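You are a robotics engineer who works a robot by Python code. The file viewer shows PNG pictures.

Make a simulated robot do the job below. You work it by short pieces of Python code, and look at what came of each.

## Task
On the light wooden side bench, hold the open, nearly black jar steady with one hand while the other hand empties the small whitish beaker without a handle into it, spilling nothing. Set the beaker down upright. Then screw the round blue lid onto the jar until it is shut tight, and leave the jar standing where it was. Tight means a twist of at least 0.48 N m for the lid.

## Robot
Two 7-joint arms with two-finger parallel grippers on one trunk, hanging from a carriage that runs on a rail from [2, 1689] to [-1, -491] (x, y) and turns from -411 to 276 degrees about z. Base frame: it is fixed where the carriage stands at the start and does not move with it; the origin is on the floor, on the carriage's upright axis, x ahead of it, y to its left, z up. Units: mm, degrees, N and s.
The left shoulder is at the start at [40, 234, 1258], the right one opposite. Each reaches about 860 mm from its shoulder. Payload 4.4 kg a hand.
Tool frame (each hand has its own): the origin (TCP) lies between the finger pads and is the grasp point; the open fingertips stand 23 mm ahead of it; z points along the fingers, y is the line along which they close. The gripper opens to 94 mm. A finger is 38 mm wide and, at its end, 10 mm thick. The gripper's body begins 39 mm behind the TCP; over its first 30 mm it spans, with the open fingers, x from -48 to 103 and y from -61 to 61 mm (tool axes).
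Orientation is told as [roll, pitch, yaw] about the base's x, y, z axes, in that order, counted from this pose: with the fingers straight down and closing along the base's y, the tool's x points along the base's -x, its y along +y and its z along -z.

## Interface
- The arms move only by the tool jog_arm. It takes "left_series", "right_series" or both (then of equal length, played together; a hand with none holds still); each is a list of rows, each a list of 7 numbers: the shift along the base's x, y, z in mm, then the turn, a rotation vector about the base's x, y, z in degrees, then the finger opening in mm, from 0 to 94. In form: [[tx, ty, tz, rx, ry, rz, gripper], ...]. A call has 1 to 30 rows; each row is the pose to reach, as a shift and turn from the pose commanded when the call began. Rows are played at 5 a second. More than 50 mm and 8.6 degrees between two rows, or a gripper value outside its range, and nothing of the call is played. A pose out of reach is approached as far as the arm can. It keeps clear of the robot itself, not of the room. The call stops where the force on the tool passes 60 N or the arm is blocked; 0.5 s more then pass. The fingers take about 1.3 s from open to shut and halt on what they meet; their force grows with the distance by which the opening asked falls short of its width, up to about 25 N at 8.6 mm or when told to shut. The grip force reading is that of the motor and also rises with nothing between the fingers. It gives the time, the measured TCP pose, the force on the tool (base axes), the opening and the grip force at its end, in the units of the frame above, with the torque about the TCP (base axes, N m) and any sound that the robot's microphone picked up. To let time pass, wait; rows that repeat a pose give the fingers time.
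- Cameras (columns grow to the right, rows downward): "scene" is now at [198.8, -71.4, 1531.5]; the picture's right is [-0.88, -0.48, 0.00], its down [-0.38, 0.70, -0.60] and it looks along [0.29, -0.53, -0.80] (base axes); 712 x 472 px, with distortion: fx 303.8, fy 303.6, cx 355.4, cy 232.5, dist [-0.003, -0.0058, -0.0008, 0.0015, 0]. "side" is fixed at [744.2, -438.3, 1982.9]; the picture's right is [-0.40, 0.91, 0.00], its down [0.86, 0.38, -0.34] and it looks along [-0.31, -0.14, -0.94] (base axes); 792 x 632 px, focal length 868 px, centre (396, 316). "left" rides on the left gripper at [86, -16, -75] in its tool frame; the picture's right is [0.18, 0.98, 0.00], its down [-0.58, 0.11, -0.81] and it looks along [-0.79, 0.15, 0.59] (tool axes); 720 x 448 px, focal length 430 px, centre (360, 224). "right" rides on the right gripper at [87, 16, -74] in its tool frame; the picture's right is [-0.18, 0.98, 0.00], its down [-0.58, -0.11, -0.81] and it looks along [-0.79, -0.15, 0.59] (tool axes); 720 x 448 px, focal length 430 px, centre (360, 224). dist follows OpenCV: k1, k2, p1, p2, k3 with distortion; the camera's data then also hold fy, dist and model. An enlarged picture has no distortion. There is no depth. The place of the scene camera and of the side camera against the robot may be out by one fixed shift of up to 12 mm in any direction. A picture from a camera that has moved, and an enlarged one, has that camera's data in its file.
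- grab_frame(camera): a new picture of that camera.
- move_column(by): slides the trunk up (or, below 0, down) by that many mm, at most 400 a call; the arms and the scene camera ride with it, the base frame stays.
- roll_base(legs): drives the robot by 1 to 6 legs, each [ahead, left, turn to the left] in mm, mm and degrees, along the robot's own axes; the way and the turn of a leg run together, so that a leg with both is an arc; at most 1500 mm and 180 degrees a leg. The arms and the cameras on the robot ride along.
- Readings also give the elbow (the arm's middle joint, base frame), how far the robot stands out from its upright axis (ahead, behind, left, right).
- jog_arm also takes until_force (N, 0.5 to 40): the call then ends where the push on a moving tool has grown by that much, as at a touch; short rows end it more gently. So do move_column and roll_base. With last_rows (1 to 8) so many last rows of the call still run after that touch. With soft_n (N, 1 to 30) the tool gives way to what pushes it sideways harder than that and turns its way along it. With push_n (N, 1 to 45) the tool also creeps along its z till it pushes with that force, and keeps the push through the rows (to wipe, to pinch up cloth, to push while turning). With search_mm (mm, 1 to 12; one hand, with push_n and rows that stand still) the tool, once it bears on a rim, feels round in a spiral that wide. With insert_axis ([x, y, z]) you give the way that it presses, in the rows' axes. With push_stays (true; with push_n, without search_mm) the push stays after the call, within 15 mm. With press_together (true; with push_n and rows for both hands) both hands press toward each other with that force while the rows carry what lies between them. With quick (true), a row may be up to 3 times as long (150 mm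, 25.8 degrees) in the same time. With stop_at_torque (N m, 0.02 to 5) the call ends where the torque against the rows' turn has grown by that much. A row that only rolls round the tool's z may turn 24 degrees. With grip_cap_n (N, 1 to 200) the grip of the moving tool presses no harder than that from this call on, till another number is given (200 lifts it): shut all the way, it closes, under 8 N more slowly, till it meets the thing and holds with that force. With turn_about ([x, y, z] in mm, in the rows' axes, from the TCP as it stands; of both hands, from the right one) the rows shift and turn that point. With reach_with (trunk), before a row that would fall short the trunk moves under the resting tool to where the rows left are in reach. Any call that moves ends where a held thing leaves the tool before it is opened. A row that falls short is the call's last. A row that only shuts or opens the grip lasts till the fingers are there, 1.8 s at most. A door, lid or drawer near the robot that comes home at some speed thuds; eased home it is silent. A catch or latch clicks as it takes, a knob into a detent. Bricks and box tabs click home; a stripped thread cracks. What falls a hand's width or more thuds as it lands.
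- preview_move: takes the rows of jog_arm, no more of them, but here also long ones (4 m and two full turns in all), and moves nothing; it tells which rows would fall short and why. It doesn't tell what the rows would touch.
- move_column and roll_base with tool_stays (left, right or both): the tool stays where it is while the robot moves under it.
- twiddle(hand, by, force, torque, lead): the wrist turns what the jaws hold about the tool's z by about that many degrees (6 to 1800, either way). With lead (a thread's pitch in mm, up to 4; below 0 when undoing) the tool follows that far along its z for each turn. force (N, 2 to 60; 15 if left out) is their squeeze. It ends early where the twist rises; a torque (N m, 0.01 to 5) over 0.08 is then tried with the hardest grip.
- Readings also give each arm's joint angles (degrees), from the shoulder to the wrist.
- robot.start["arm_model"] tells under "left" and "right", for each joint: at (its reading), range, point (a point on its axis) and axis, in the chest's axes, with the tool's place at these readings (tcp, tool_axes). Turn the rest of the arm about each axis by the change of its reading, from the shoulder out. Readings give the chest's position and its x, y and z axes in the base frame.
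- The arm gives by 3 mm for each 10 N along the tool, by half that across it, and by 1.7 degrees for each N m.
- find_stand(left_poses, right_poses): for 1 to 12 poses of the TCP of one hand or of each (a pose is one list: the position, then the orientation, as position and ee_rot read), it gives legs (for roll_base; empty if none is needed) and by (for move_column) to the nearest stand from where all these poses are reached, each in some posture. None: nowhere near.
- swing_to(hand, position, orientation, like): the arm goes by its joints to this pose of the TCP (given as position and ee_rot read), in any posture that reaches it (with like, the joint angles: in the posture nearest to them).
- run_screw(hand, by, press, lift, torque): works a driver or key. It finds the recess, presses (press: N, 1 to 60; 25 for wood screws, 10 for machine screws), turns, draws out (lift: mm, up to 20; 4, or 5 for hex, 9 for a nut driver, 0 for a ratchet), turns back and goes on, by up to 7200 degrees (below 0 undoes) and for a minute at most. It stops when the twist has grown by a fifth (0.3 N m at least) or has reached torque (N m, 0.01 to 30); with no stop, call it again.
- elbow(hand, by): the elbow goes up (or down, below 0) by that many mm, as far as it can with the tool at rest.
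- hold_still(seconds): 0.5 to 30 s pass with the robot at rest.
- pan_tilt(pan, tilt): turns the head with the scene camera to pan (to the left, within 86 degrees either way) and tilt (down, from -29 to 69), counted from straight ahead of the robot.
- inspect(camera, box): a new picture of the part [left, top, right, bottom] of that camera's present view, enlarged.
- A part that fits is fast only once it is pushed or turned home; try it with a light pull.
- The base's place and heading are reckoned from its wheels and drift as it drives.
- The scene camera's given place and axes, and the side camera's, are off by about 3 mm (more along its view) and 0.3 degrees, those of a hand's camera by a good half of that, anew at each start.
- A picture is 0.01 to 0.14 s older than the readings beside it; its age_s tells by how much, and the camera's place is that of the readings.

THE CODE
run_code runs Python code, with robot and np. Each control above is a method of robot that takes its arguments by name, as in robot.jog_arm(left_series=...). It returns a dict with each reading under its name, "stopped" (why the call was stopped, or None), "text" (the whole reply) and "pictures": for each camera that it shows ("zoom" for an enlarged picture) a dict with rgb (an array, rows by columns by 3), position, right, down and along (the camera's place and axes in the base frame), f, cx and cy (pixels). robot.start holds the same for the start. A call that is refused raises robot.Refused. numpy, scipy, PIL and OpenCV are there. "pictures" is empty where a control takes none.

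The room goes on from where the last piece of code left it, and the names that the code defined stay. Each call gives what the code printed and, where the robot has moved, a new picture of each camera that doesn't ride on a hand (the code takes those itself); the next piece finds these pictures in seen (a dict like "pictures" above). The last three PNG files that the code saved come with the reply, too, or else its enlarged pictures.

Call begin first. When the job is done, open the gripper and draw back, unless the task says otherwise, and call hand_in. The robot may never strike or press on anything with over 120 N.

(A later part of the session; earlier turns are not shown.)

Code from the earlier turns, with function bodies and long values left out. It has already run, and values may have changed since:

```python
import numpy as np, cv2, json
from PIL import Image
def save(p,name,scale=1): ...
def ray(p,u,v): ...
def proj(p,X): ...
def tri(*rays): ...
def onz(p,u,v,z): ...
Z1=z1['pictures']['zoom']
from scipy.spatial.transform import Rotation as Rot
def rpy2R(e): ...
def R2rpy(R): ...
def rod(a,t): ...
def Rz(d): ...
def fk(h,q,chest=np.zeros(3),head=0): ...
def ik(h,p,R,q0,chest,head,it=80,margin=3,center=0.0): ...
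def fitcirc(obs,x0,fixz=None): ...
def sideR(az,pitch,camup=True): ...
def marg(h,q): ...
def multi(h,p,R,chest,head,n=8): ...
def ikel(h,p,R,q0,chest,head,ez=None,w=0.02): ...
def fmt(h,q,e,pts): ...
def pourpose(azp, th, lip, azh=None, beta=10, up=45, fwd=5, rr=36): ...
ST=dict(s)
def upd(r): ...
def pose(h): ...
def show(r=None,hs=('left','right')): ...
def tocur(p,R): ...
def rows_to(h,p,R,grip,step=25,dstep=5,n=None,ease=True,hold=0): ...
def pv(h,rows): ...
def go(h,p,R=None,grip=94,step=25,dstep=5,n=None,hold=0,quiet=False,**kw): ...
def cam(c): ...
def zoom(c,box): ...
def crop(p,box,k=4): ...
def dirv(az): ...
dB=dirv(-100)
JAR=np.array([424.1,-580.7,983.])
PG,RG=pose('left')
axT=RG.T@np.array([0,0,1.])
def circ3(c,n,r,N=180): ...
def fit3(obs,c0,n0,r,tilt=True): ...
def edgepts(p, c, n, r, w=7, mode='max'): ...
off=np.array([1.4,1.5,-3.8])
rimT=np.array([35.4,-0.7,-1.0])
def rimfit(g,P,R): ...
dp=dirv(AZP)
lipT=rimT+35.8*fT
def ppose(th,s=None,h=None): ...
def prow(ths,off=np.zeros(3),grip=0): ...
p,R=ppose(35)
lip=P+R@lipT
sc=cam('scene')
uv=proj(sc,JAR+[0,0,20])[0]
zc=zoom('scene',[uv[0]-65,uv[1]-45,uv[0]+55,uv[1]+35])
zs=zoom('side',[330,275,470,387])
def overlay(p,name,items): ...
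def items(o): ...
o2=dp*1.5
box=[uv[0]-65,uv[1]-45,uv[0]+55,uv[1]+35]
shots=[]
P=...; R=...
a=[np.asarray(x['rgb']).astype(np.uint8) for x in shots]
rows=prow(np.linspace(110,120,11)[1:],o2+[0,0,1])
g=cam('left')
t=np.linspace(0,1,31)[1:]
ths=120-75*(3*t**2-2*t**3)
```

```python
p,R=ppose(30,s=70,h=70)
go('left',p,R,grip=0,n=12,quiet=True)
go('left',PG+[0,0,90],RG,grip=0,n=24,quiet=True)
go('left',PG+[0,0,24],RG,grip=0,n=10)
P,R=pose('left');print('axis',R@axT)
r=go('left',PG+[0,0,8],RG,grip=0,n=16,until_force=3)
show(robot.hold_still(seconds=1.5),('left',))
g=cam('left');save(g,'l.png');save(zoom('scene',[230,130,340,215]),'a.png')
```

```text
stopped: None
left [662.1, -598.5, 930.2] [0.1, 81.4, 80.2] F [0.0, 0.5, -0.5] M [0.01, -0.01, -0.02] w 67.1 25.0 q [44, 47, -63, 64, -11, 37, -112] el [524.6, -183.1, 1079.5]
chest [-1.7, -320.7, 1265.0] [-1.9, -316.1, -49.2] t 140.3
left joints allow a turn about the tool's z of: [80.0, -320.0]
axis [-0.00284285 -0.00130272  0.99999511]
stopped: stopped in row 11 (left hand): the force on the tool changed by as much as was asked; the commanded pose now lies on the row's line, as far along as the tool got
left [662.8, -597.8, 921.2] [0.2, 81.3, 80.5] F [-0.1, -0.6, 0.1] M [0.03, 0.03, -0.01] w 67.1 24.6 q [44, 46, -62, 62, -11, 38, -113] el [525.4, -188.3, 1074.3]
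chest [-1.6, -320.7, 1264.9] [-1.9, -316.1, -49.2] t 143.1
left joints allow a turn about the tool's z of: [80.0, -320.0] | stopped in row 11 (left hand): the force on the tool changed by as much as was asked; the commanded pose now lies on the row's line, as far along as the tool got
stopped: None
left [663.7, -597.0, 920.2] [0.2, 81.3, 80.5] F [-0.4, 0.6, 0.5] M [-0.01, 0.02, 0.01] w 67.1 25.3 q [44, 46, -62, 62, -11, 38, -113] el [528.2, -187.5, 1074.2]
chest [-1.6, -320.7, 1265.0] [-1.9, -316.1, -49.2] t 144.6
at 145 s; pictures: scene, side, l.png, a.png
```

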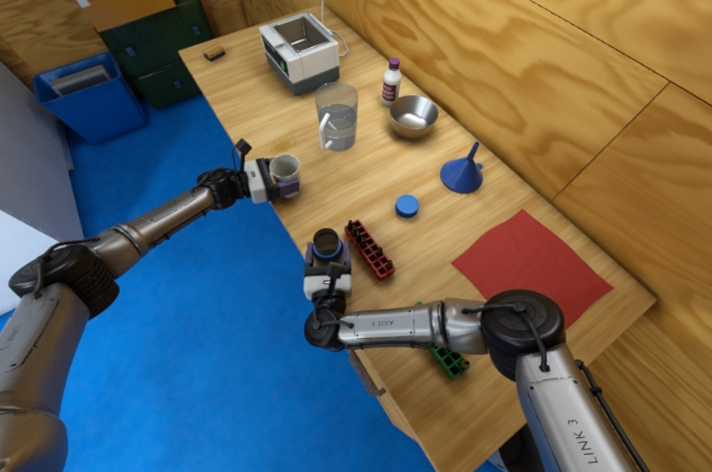

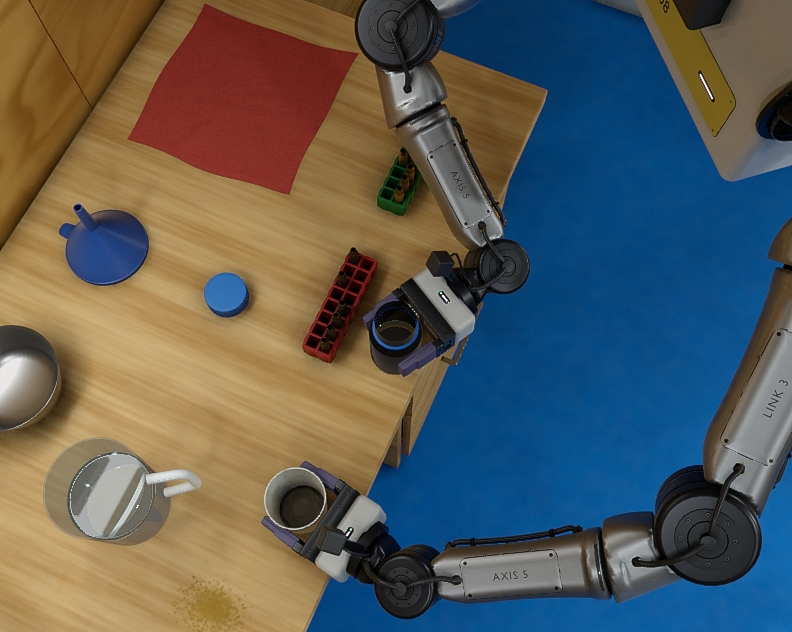

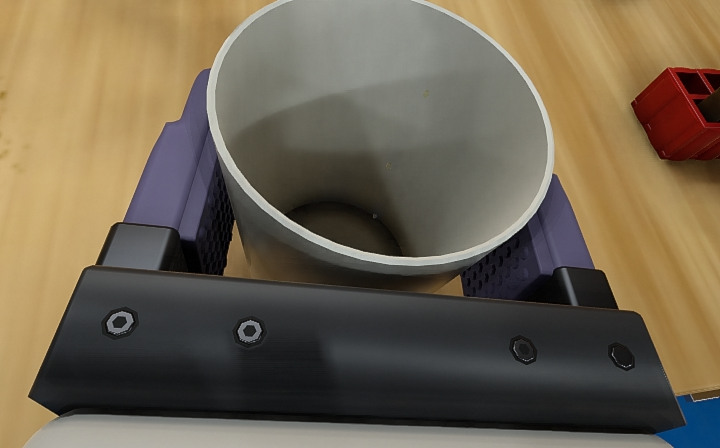

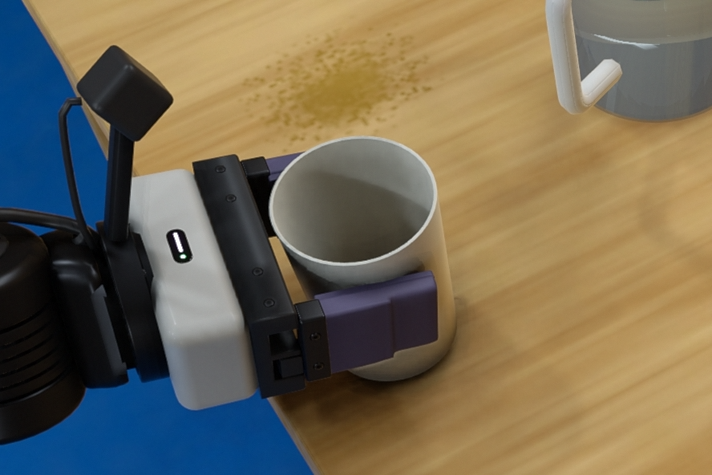

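```python
show(robot.jog_arm(left_series=[[0,0,0,0,0,0,w] for w in (60,64,68,72,78,86,94,94,94)]),('left',))
P,R=pose('left')
go('left',P-dB*75+[0,0,10],R,n=12,quiet=True)
go('left',P-dB*85+[0,0,170],R,n=10)
save(zoom('side',[220,430,380,560]),'a.png')
save(zoom('side',[320,250,480,400]),'b.png')
```

```text
stopped: None
left [663.4, -596.9, 920.0] [0.4, 81.3, 80.6] F [-1.0, 0.9, 0.2] M [-0.03, -0.02, 0.0] w 93.7 0.1 q [44, 46, -62, 62, -11, 38, -113] el [528.2, -187.5, 1074.2]
chest [-1.6, -320.7, 1265.0] [-1.9, -316.1, -49.2] t 146.9
left joints allow a turn about the tool's z of: [80.0, -320.0]
stopped: None
left [676.1, -513.5, 1091.2] [0.4, 81.3, 80.5] F [0.6, 0.5, 0.8] M [0.0, -0.02, -0.02] w 93.7 0.0 q [51, 69, -63, 88, -14, 33, -95] el [545.6, -74.7, 1175.4]
chest [-1.0, -321.0, 1266.7] [-1.9, -316.1, -49.2] t 152.0
left joints allow a turn about the tool's z of: [110.0, -310.0]
at 152 s; pictures: scene, side, a.png, b.png
```

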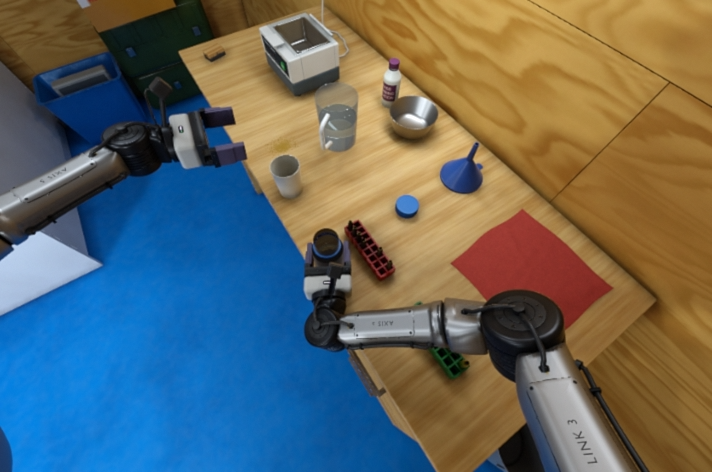

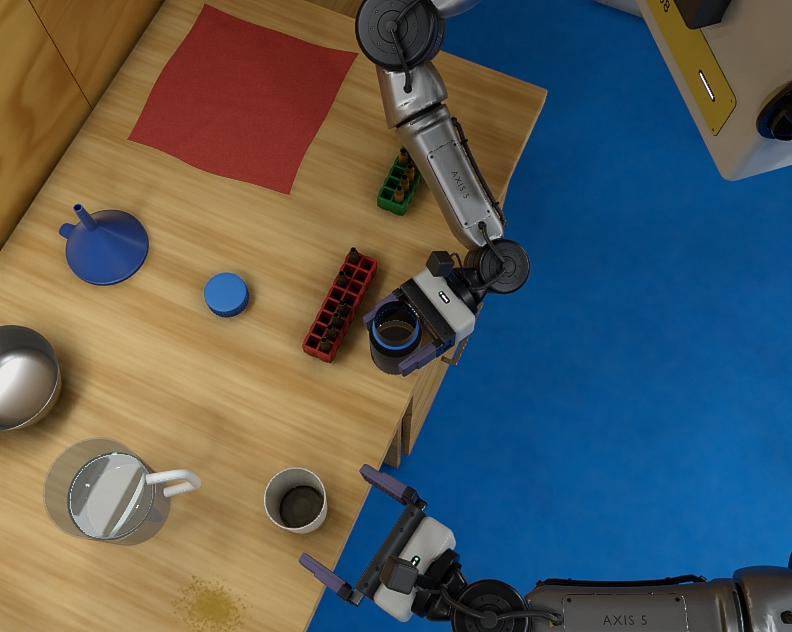

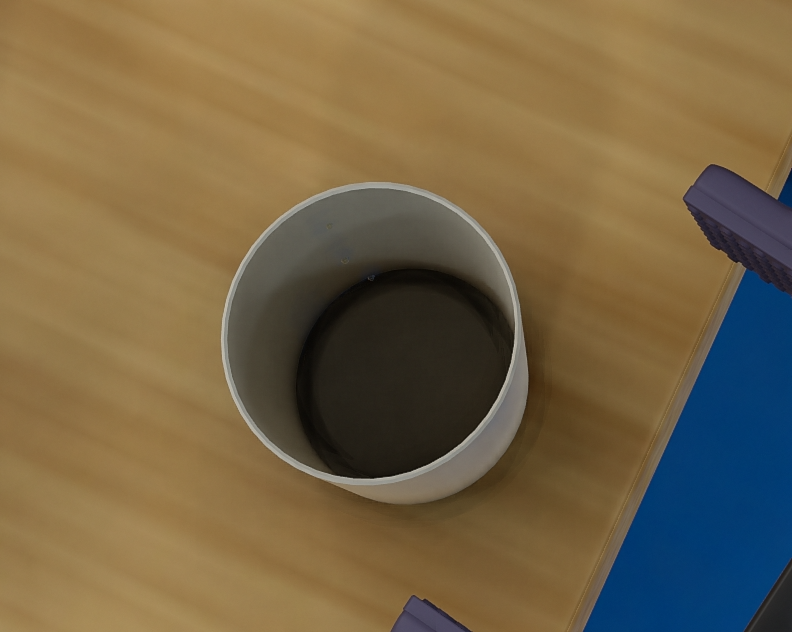

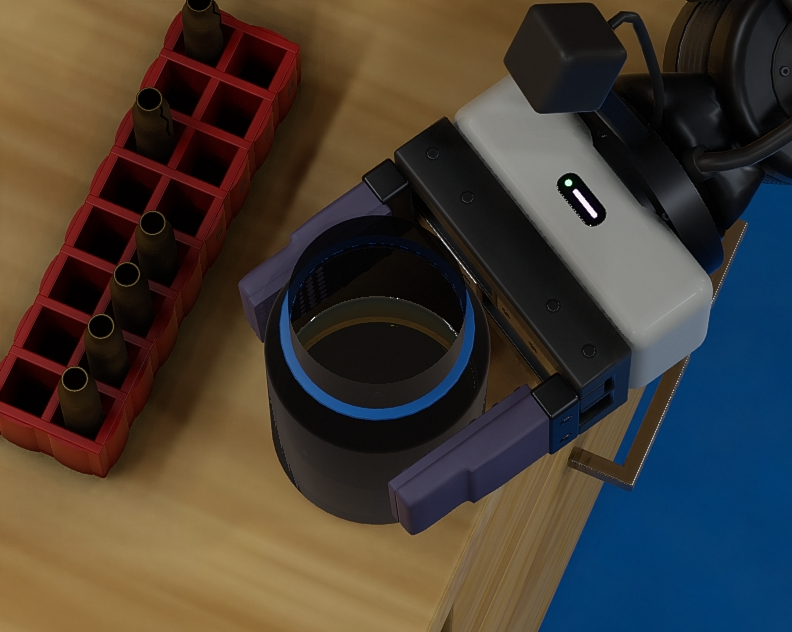

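```python
def downR(camaz):
    x=dirv(camaz);z=np.array([0,0,-1.]);return np.stack([x,np.cross(z,x),z],1)
for cz in (1265,1200,1170,1140):
    ch=np.array([-1,-321,cz]);print(cz)
    print(' R',fmt('right',*ikel('right',*pose('right'),ST['right_joint angles'],ch,-49.2,ez=1060)))
    for nm,p in (('lid',[447.5,-822,888.]),('above',[447.5,-822,1000.]),('jar',[424,-581,1000.])):
        print(' L',nm,fmt('left',*ikel('left',np.array(p),downR(-60),[85,10,-100,60,-90,78,-10],ch,-49.2,ez=1150)))
print(fitcirc([(Z1,[(132,181),(68,240),(190,235),(128,292)])],[446,-822,886,30],fixz=886))
```

```text
1265
 R m22 e0.0 q[57, -1, -113, 87, -34, -81, -70] el[76, -715, 1054]
 L lid m9 e0.8 q[72, -13, -98, 11, -90, 72, 15] el[335, -531, 1150]
 L above m22 e0.0 q[85, -1, -103, 41, -83, 78, 31] el[419, -503, 1227]
 L jar m34 e0.0 q[89, 38, -106, 110, -97, 75, 62] el[564, -299, 1250]
1200
 R m21 e0.0 q[69, -2, -116, 96, -23, -88, -69] el[103, -738, 1053]
 L lid m19 e0.0 q[83, -4, -111, 35, -77, 72, 27] el[402, -511, 1142]
 L above m24 e0.0 q[92, 1, -105, 45, -78, 81, 32] el[428, -498, 1206]
 L jar m32 e0.0 q[98, 39, -107, 112, -88, 77, 62] el[564, -295, 1236]
1170
 R m21 e0.0 q[74, -2, -117, 100, -19, -90, -68] el[113, -744, 1054]
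 L lid m20 e0.0 q[87, -3, -115, 39, -72, 72, 29] el[411, -510, 1139]
 L above m24 e0.0 q[95, 1, -105, 45, -76, 83, 32] el[429, -497, 1195]
 L jar m31 e0.0 q[103, 39, -107, 113, -84, 78, 61] el[562, -292, 1229]
1140
 R m20 e0.0 q[79, -3, -117, 103, -14, -91, -68] el[120, -749, 1054]
 L lid m21 e0.0 q[92, -2, -119, 42, -66, 72, 29] el[415, -508, 1137]
 L above m24 e0.0 q[98, 1, -106, 45, -73, 85, 32] el[427, -496, 1184]
 L jar m31 e0.0 q[107, 38, -108, 113, -80, 78, 60] el[558, -289, 1222]
(array([ 445.2, -823.3,  886. ,   28.9]), np.float64(0.3))
at 152 s; pictures: none, as the robot has not moved
```

```python
PRh,RRh=pose('right')
show(robot.jog_arm(right_series=[[0,0,0,0,0,0,w] for w in (62,66,70,76,84,88,88,88)]),('right',))
show(robot.move_column(by=-85,tool_stays='both'))
```

```text
stopped: None
right [422.3, -578.1, 913.7] [0.1, 87.1, 150.1] F [0.2, 0.1, -0.2] M [-0.01, -0.01, 0.02] w 88.2 0.0 q [62, -3, -119, 87, -29, -84, -64] el [96.1, -717.4, 1077.7]
chest [-1.0, -321.0, 1266.7] [-1.9, -316.1, -49.2] t 154.4
right joints allow a turn about the tool's z of: [280.0, -130.0]
stopped: None
left [676.2, -513.3, 1091.4] [0.5, 81.3, 80.6] F [0.1, -0.2, -0.1] M [-0.01, 0.02, 0.01] w 93.7 0.0 q [64, 73, -68, 93, -20, 33, -81] el [551.4, -66.4, 1132.6]
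right [422.0, -577.9, 914.1] [0.0, 87.1, 150.0] F [0.8, -0.4, -1.3] M [-0.01, 0.02, -0.02] w 88.2 0.2 q [69, -1, -114, 99, -23, -88, -72] el [100.8, -743.9, 1041.3]
chest [-0.3, -320.3, 1182.9] [-1.9, -316.1, -49.2] t 156.4
at 156 s; pictures: scene, side
```

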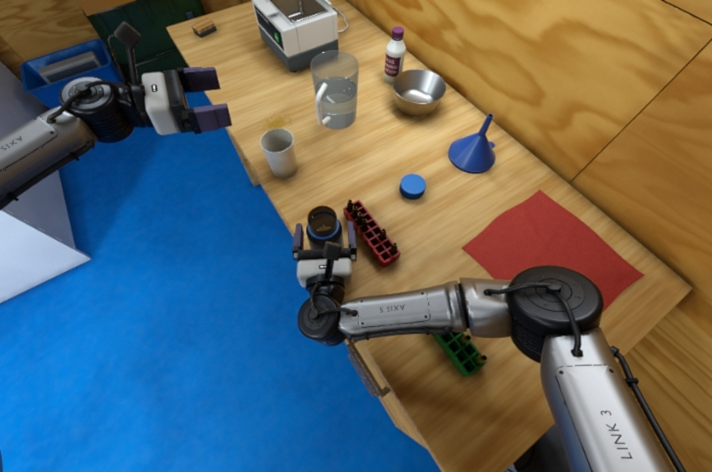

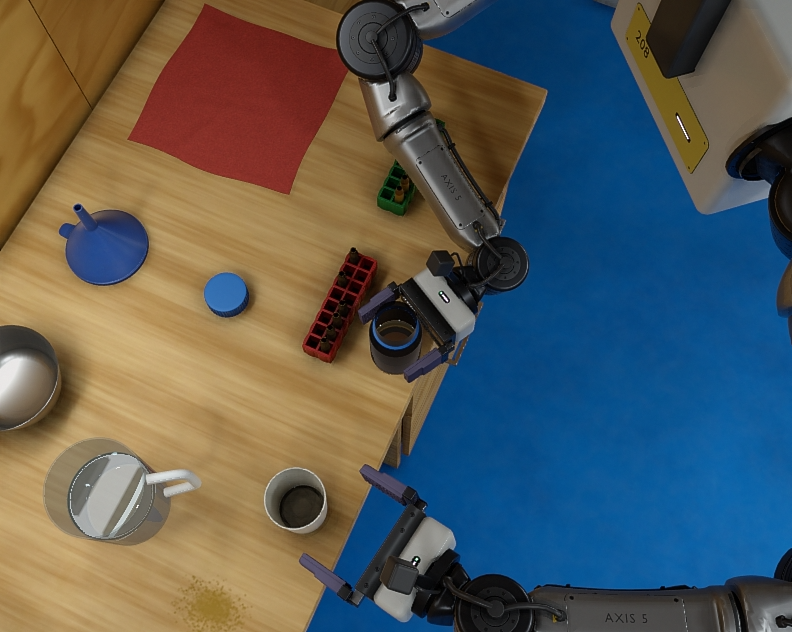

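```python
show(robot.elbow(hand='right',by=30),('right',))
P,R=pose('right');d=PRh-P;rv=np.degrees(Rot.from_matrix(RRh@R.T).as_rotvec());print(d,rv)
upd(robot.jog_arm(right_series=[[*d,*rv,w] for w in (82,76,72,69,66,63,60)]))
show(robot.jog_arm(right_series=[[0,0,0,0,0,0,0]]*4),('right',))
rows=rows_to('left',[560,-640,1110],downR(-100),94,n=24);print(pv('left',rows))
show(robot.jog_arm(left_series=rows),('left',))
LID=np.array([447.,-822,882.])
rows=rows_to('left',LID+[0,0,110],downR(-60),94,n=20);print(pv('left',rows))
show(robot.jog_arm(left_series=rows),('left',))
g=cam('left');save(g,'l.png')
```

```text
stopped: None
right [421.8, -578.0, 913.9] [0.0, 87.1, 150.0] F [0.4, 0.5, 0.0] M [-0.01, -0.02, -0.02] w 88.2 0.0 q [74, -3, -119, 99, -18, -90, -66] el [115.2, -740.0, 1064.2]
chest [-0.6, -321.6, 1181.2] [-1.9, -316.1, -49.2] t 157.3
[ 0.5  0.  -0.1] [0.02263395 0.10218081 0.10079483]
stopped: None
right [422.5, -578.1, 914.1] [0.8, 87.1, 150.7] F [0.9, -0.8, 0.2] M [0.01, 0.02, 0.02] w 66.8 24.6 q [74, -3, -119, 99, -19, -90, -66] el [114.2, -742.3, 1064.8]
chest [-0.4, -321.6, 1181.2] [-1.9, -316.1, -49.2] t 159.9
right joints allow a turn about the tool's z of: [260.0, -140.0]
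every row is in reach
stopped: None
left [560.5, -641.2, 1108.8] [0.1, 0.1, 80.4] F [-0.1, 0.2, -0.6] M [0.05, -0.01, 0.0] w 93.7 0.1 q [107, 34, -104, 80, -75, 88, -6] el [548.5, -315.1, 1271.7]
chest [-0.8, -320.8, 1184.0] [-1.9, -316.1, -49.2] t 165.0
left joints allow a turn about the tool's z of: [160.0, -190.0]
every row is in reach
stopped: None
left [446.9, -821.6, 992.3] [-0.3, -0.1, 120.0] F [-0.5, 0.5, 0.4] M [0.02, 0.03, 0.03] w 93.7 0.1 q [94, 0, -107, 45, -75, 81, 32] el [430.0, -497.9, 1199.4]
chest [-0.3, -320.8, 1181.8] [-1.9, -316.1, -49.2] t 169.4
left joints allow a turn about the tool's z of: [200.0, -140.0]
at 169 s; pictures: scene, side, l.png
```

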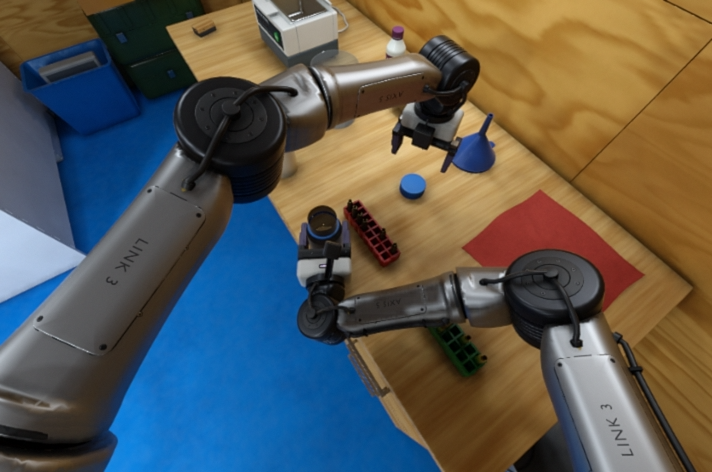

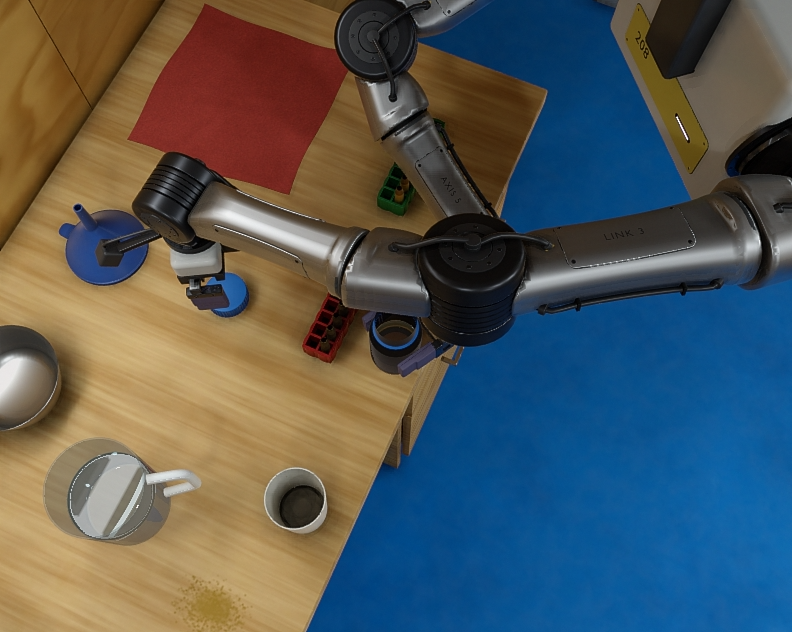

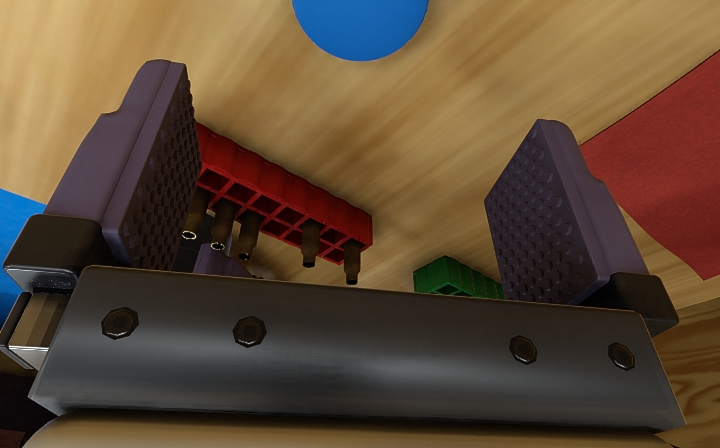

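```python
go('left',[447,-822,925],downR(-60),n=10)
g1=cam('left');save(g1,'l.png');P1,R1=pose('left')
robot.pan_tilt(pan=5,tilt=55)
sc=cam('scene');uv=proj(sc,LID+[0,0,15])[0]
zc=zoom('scene',[uv[0]-60,uv[1]-45,uv[0]+60,uv[1]+35]);save(zc,'a.png')
```

```text
stopped: None
left [446.7, -822.1, 926.3] [0.1, 0.0, 120.0] F [0.1, 0.1, -0.2] M [-0.03, 0.0, -0.05] w 93.7 0.0 q [88, -1, -109, 42, -77, 76, 31] el [421.5, -501.9, 1158.6]
chest [-0.3, -320.8, 1181.9] [-1.9, -316.1, -49.2] t 171.7
left joints allow a turn about the tool's z of: [200.0, -140.0]
at 173 s; pictures: scene, side, l.png, a.png
```

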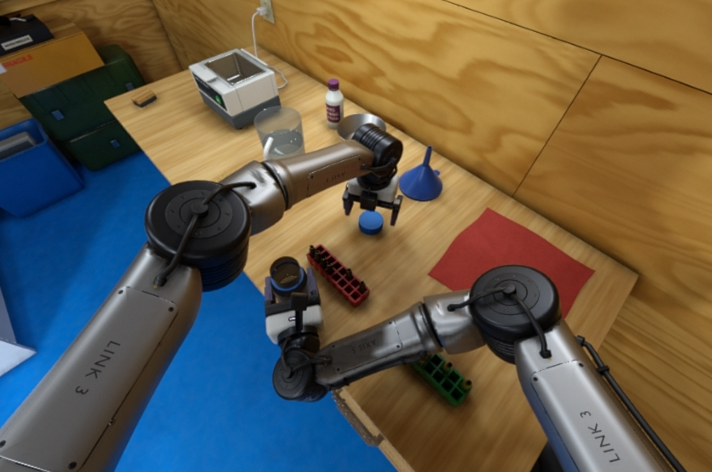

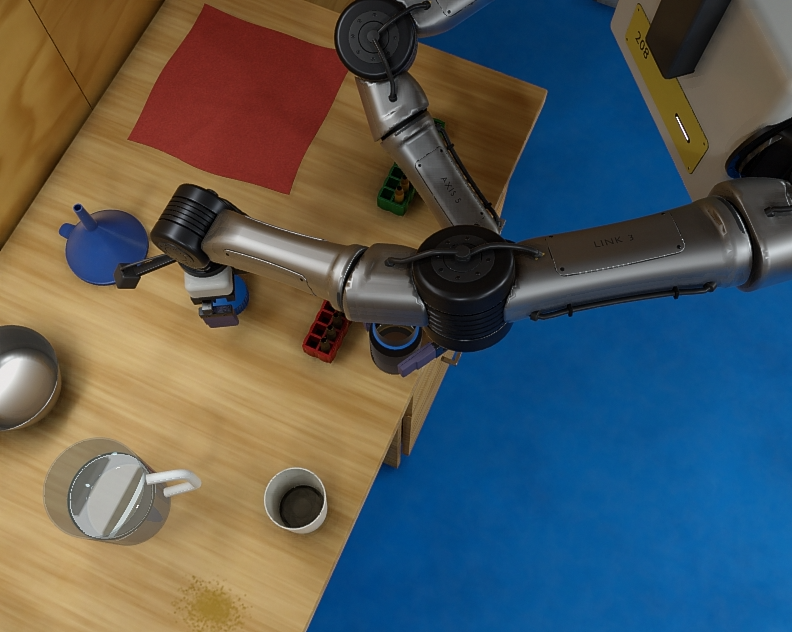

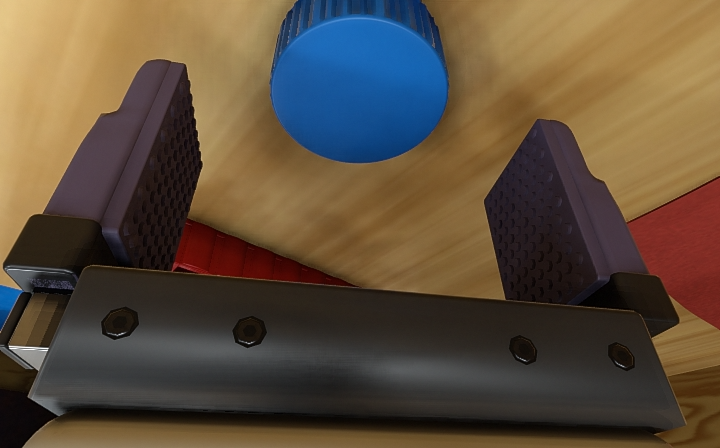

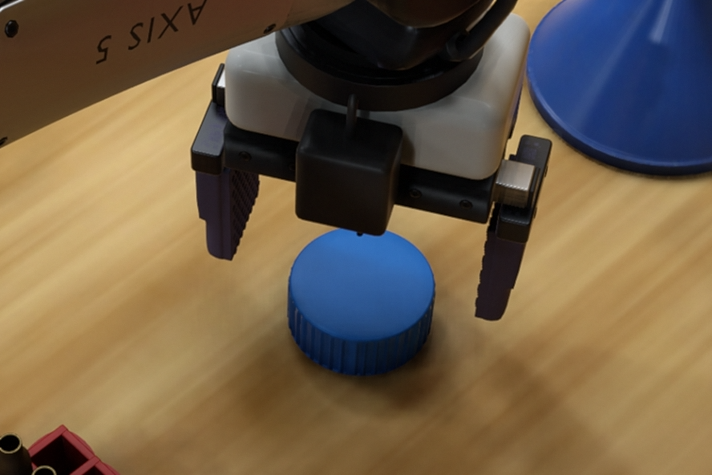

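```python
def blue_edge(p,c,r,w=8):
    im=cv2.GaussianBlur(np.asarray(p['rgb']).astype(np.float32),(0,0),0.8)
    return im
go('left',[447,-822,925],downR(-150),n=16)
g2=cam('left');P2,R2=pose('left')
k=3
c1=crop(g1,[250,0,470,180],k);c2=crop(g2,[250,0,470,180],k)
Image.fromarray(np.hstack([c1['rgb'],c2['rgb']])).save('a.png')
```

```text
stopped: None
left [446.6, -822.0, 922.8] [0.1, 0.0, 29.7] F [0.2, 0.1, -0.3] M [0.02, -0.03, 0.03] w 93.7 0.0 q [87, -1, -105, 42, -81, 78, -59] el [421.3, -502.4, 1150.6]
chest [-0.3, -320.8, 1181.8] [-1.9, -316.1, -49.2] t 176.3
left joints allow a turn about the tool's z of: [110.0, -230.0]
at 176 s; pictures: scene, side, a.png
```

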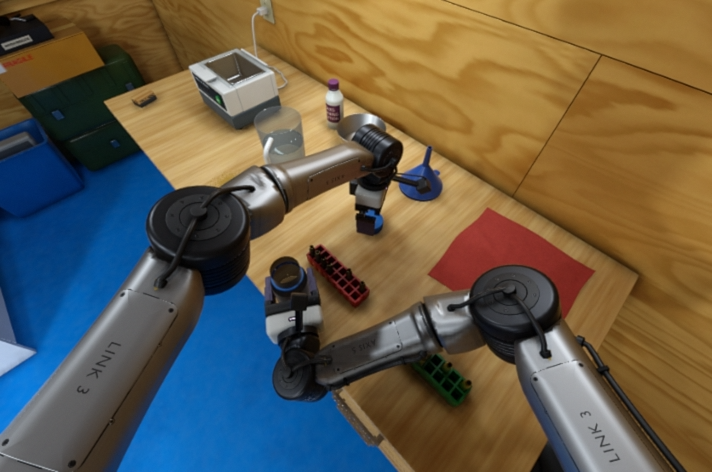

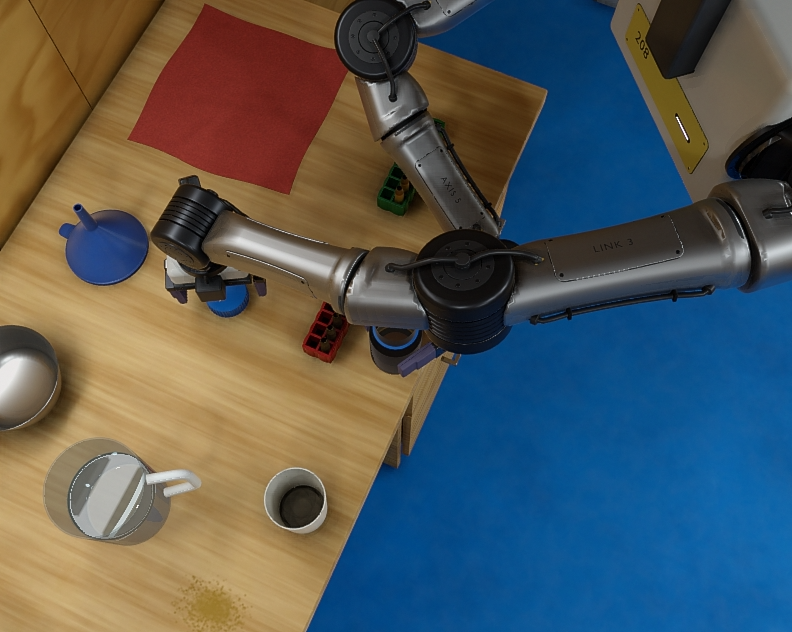

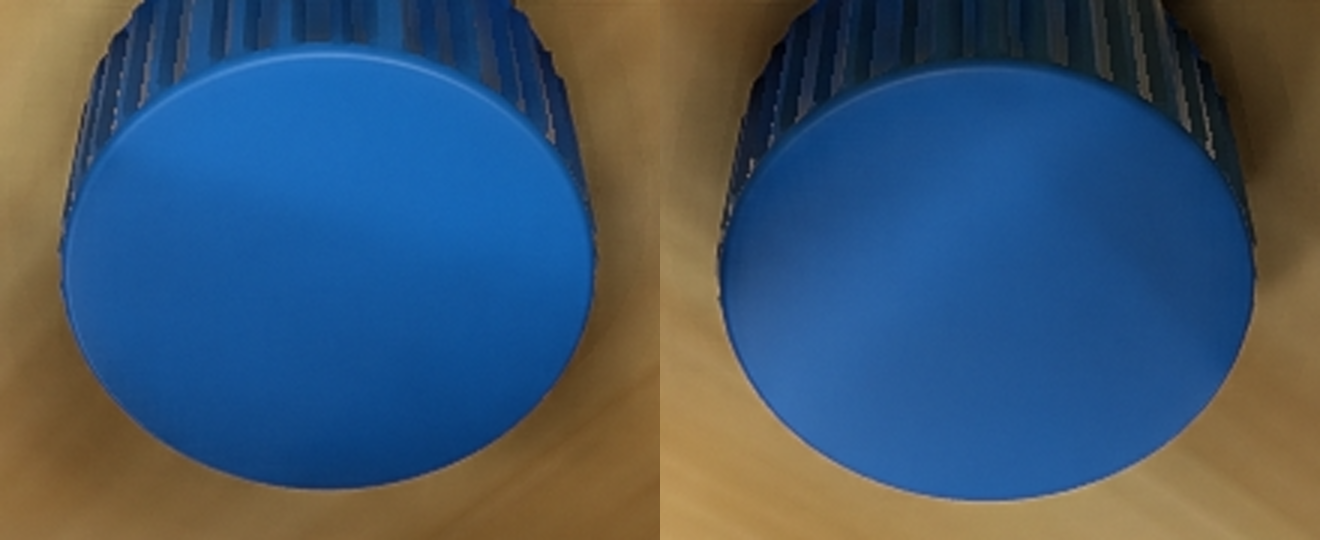

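```python
l1=[(330,44),(200,73),(110,150),(62,268),(100,378),(200,462),(330,490),(460,462),(555,380),(597,262),(550,140),(460,72)]
l2=[(990-660,59),(860-660,88),(770-660,163),(720-660,280),(760-660,392),(860-660,473),(990-660,502),(1120-660,473),(1215-660,390),(1255-660,272),(1210-660,155),(1120-660,86)]
print(fitcirc([(c1,l1),(c2,l2)],[447,-822,882,29]))
for z in (880,882,884): print(fitcirc([(c1,l1)],[447,-822,882,29],fixz=z),fitcirc([(c2,l2)],[447,-822,882,29],fixz=z))
print('bottom edge',fitcirc([(zc,[(300,345),(330,368),(362,375),(400,365),(428,335)])],[447,-822,864,29],fixz=864),fitcirc([(zc,[(289,280),(362,339),(435,285),(310,245),(415,247)])],[447,-822,886,29],fixz=886))
```

```text
(array([ 446.7, -822.2,  886.7,   28.1]), np.float64(0.8))
(array([ 443.2, -818.4,  880. ,   29.9]), np.float64(0.5)) (array([ 450.7, -818.5,  880. ,   29.6]), np.float64(0.6))
(array([ 444.2, -819.6,  882. ,   29.4]), np.float64(0.5)) (array([ 449.5, -819.6,  882. ,   29.1]), np.float64(0.5))
(array([ 445.2, -820.8,  884. ,   28.9]), np.float64(0.5)) (array([ 448.3, -820.6,  884. ,   28.6]), np.float64(0.5))
bottom edge (array([ 446.5, -822.9,  864. ,   28.3]), np.float64(0.2)) (array([ 447.3, -823.4,  886. ,   28.2]), np.float64(0.8))
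at 176 s; pictures: none, as the robot has not moved
```

```python
LID=np.array([446.7,-822.2,884.])
go('left',[446.7,-822.2,889],downR(-150),grip=80,n=10,until_force=4,hold=1)
show(robot.jog_arm(left_series=[[0,0,0,0,0,0,w] for w in (72,66,62,59,56,53,53,53)]),('left',))
Pa,Ra=pose('left');ga=cam('left')
upd(robot.jog_arm(left_series=[[0,0,0,0,0,0,w] for w in (58,64,72,76,76,76)]))
go('left',Pa,downR(-60),grip=76,n=16,hold=1)
gb=cam('left')
Image.fromarray(np.vstack([ga['rgb'],gb['rgb']]).astype(np.uint8)).save('a.png')
```

```text
stopped: None
left [447.7, -821.6, 890.1] [0.0, 0.1, 30.1] F [-0.5, -0.1, 0.0] M [-0.01, 0.03, 0.0] w 79.6 0.1 q [83, -2, -105, 38, -82, 75, -61] el [411.9, -505.3, 1130.8]
chest [-0.3, -320.8, 1181.8] [-1.9, -316.1, -49.2] t 179.1
left joints allow a turn about the tool's z of: [110.0, -230.0]
stopped: None
left [447.6, -821.6, 890.0] [0.0, 0.1, 30.1] F [-0.6, 0.7, -0.1] M [0.01, -0.03, -0.04] w 56.9 11.2 q [83, -2, -105, 38, -82, 75, -61] el [411.9, -505.3, 1130.8]
chest [-0.3, -320.8, 1181.8] [-1.9, -316.1, -49.2] t 181.7
left joints allow a turn about the tool's z of: [110.0, -230.0]
stopped: None
left [447.4, -821.7, 888.1] [0.2, 0.1, 119.9] F [0.5, 0.3, -0.7] M [0.0, -0.02, 0.0] w 75.8 0.1 q [84, -2, -109, 38, -78, 74, 29] el [413.2, -511.1, 1135.8]
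chest [-1.0, -320.5, 1185.7] [-1.9, -316.1, -49.2] t 187.5
left joints allow a turn about the tool's z of: [200.0, -140.0]
at 187 s; pictures: scene, side, a.png
```

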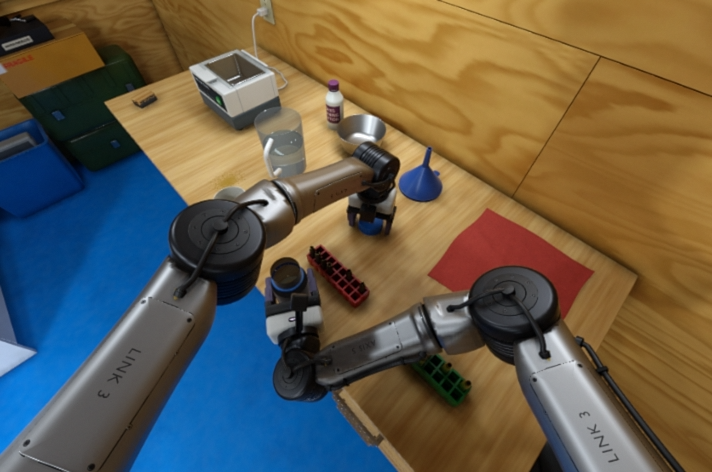

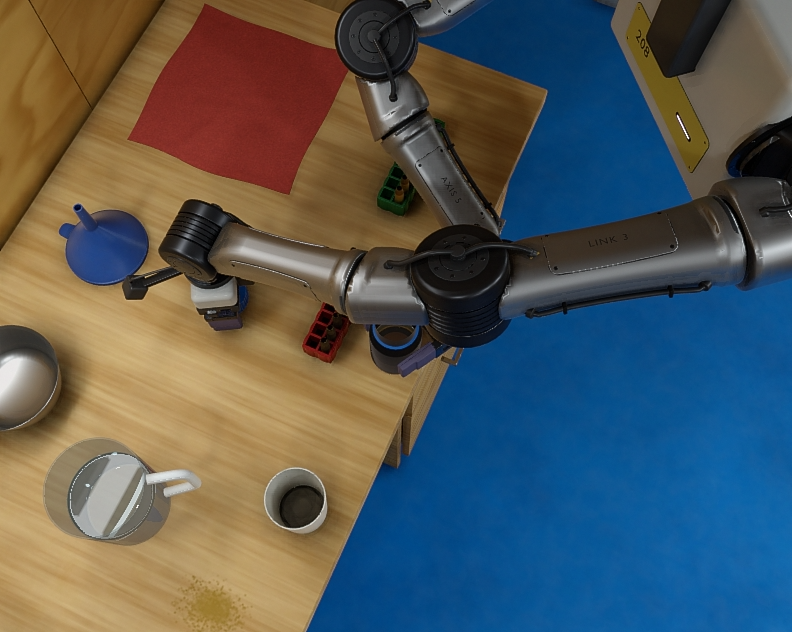

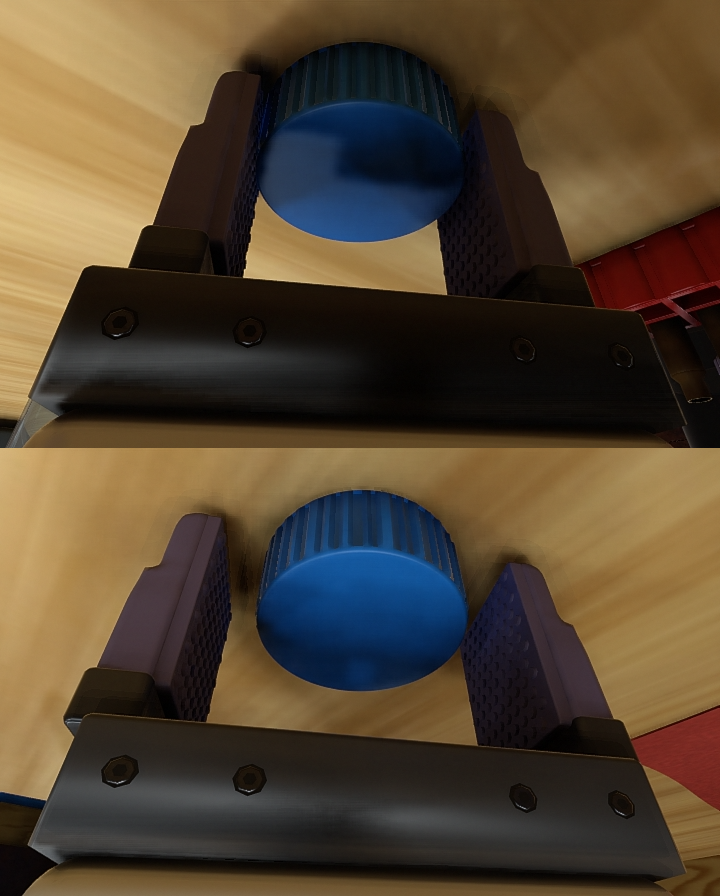

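```python
upd(robot.jog_arm(left_series=[[0,0,0,0,0,0,w] for w in (70,65,61,58,55,52,48)]))
show(robot.jog_arm(left_series=[[0,0,0,0,0,0,0]]*4),('left',))
PL,RL_=pose('left');gc=cam('left')
go('left',PL+[0,0,20],RL_,grip=0,n=6)
gd=cam('left')
go('left',PL+[0,0,170],RL_,grip=0,n=12)
ge=cam('left')
Image.fromarray(np.vstack([np.asarray(x['rgb'])[0:280] for x in (gc,gd,ge)]).astype(np.uint8)).save('a.png')
```

```text
stopped: None
left [448.0, -822.6, 889.4] [0.1, 0.1, 119.9] F [-0.9, 0.0, 0.4] M [0.0, -0.01, 0.0] w 56.4 23.6 q [84, -3, -109, 38, -78, 74, 29] el [413.2, -511.1, 1135.8]
chest [-0.9, -320.5, 1185.7] [-1.9, -316.1, -49.2] t 190.2
left joints allow a turn about the tool's z of: [200.0, -140.0]
stopped: None
left [446.9, -821.9, 910.1] [0.2, 0.1, 119.9] F [0.7, 0.4, 0.5] M [-0.03, -0.01, -0.01] w 56.4 23.9 q [86, -2, -109, 40, -78, 75, 30] el [414.7, -506.6, 1147.4]
chest [-0.9, -320.5, 1185.7] [-1.9, -316.1, -49.2] t 191.7
left joints allow a turn about the tool's z of: [200.0, -140.0]
stopped: None
left [448.5, -823.0, 1057.9] [-0.3, -0.1, 119.8] F [0.1, -0.5, -0.1] M [-0.01, -0.04, -0.01] w 56.4 24.0 q [98, 0, -104, 44, -74, 87, 31] el [427.1, -497.7, 1231.4]
chest [-0.9, -320.5, 1185.7] [-1.9, -316.1, -49.2] t 194.5
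left joints allow a turn about the tool's z of: [200.0, -140.0]
at 195 s; pictures: scene, side, a.png
```

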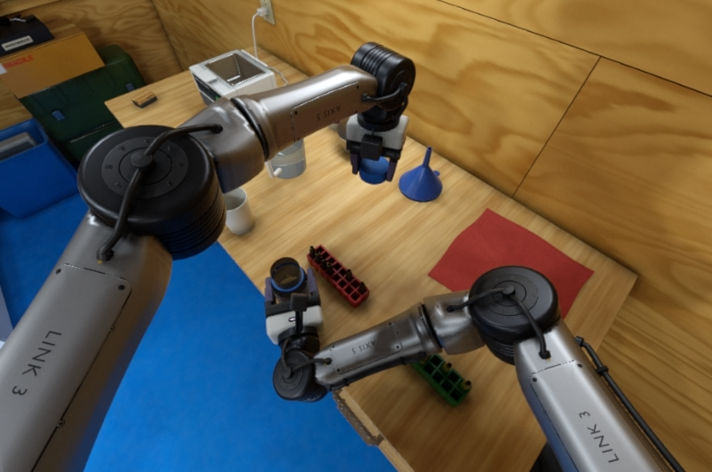

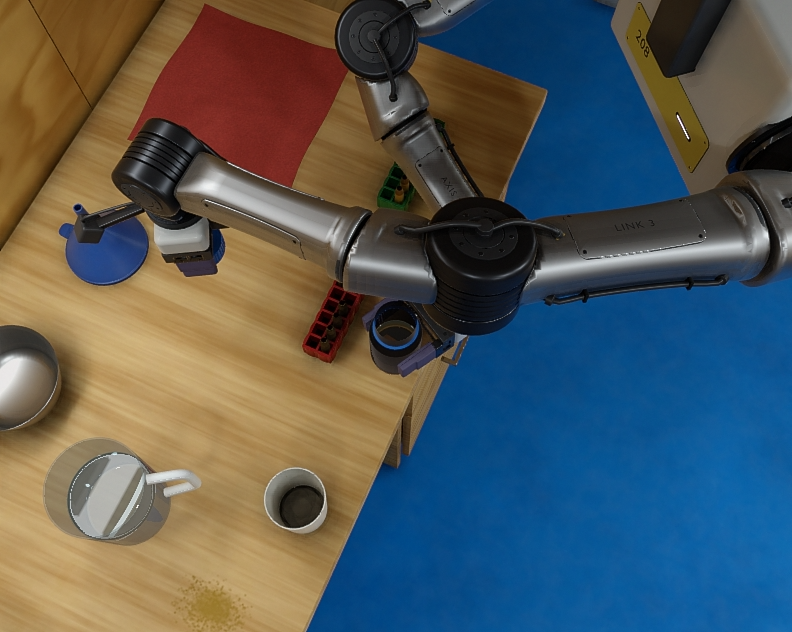

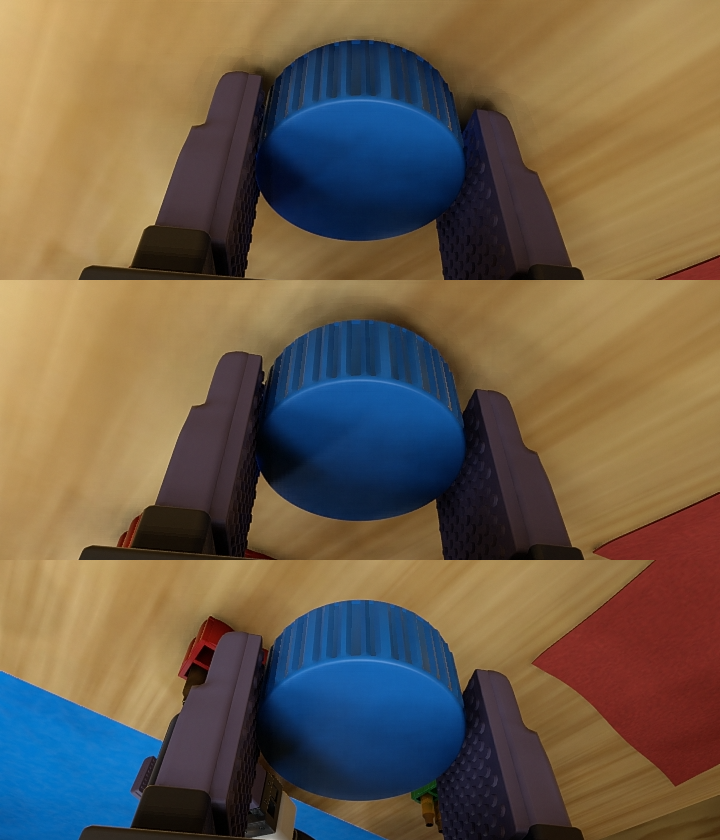

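```python
lidT=np.array([-1.1,0,29.4])
def lidpose(camaz,h,xy=None):
    R=downR(camaz);c=np.array([*(JAR[:2] if xy is None else xy),JAR[2]+h]);return c-R@lidT,R
p,R=lidpose(-60,50)
rows=rows_to('left',p,R,0,n=18);print(pv('left',rows));upd(robot.jog_arm(left_series=rows))
go('left',*lidpose(-60,14),grip=0,n=8,hold=1)
h1=cam('left');Ph1,Rh1=pose('left')
p,R=lidpose(30,14);rows=rows_to('left',p,R,0,n=16);print(pv('left',rows))
show(robot.jog_arm(left_series=rows))
h2=cam('left');Ph2,Rh2=pose('left')
Image.fromarray(np.vstack([crop(x,[200,0,520,260],3)['rgb'] for x in (h1,h2)])).save('a.png')
robot.pan_tilt(pan=18,tilt=66)
sc=cam('scene');uv=proj(sc,JAR+[0,0,20])[0]
zc=zoom('scene',[uv[0]-60,uv[1]-45,uv[0]+60,uv[1]+35]);save(zc,'b.png')
save(cam('right'),'r.png')
```

```text
every row is in reach
stopped: None
left [424.5, -579.7, 1025.7] [0.0, -0.3, 119.9] F [-0.2, -0.5, 0.2] M [-0.01, -0.03, 0.02] w 56.4 24.2 q [107, 38, -111, 112, -81, 76, 60] el [555.5, -291.6, 1262.9]
chest [-0.1, -320.8, 1181.7] [-1.9, -316.1, -49.2] t 200.5
left joints allow a turn about the tool's z of: [230.0, -110.0]
every row is in reach
stopped: None
left [425.7, -580.9, 1025.6] [0.1, 0.0, -149.9] F [0.6, 0.1, 0.2] M [0.0, -0.01, 0.0] w 56.4 23.5 q [112, 36, -117, 112, -78, 71, 149] el [551.7, -297.2, 1288.6]
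right [422.5, -578.1, 914.1] [0.2, 87.2, 150.4] F [0.3, -0.6, 0.8] M [0.02, 0.01, 0.01] w 66.8 25.0 q [74, -3, -119, 99, -18, -90, -66] el [116.6, -743.1, 1065.0]
chest [-1.4, -321.4, 1180.1] [-1.9, -316.1, -49.2] t 204.0
left joints allow a turn about the tool's z of: [320.0, -20.0]
at 205 s; pictures: scene, side, a.png, b.png, r.png
```

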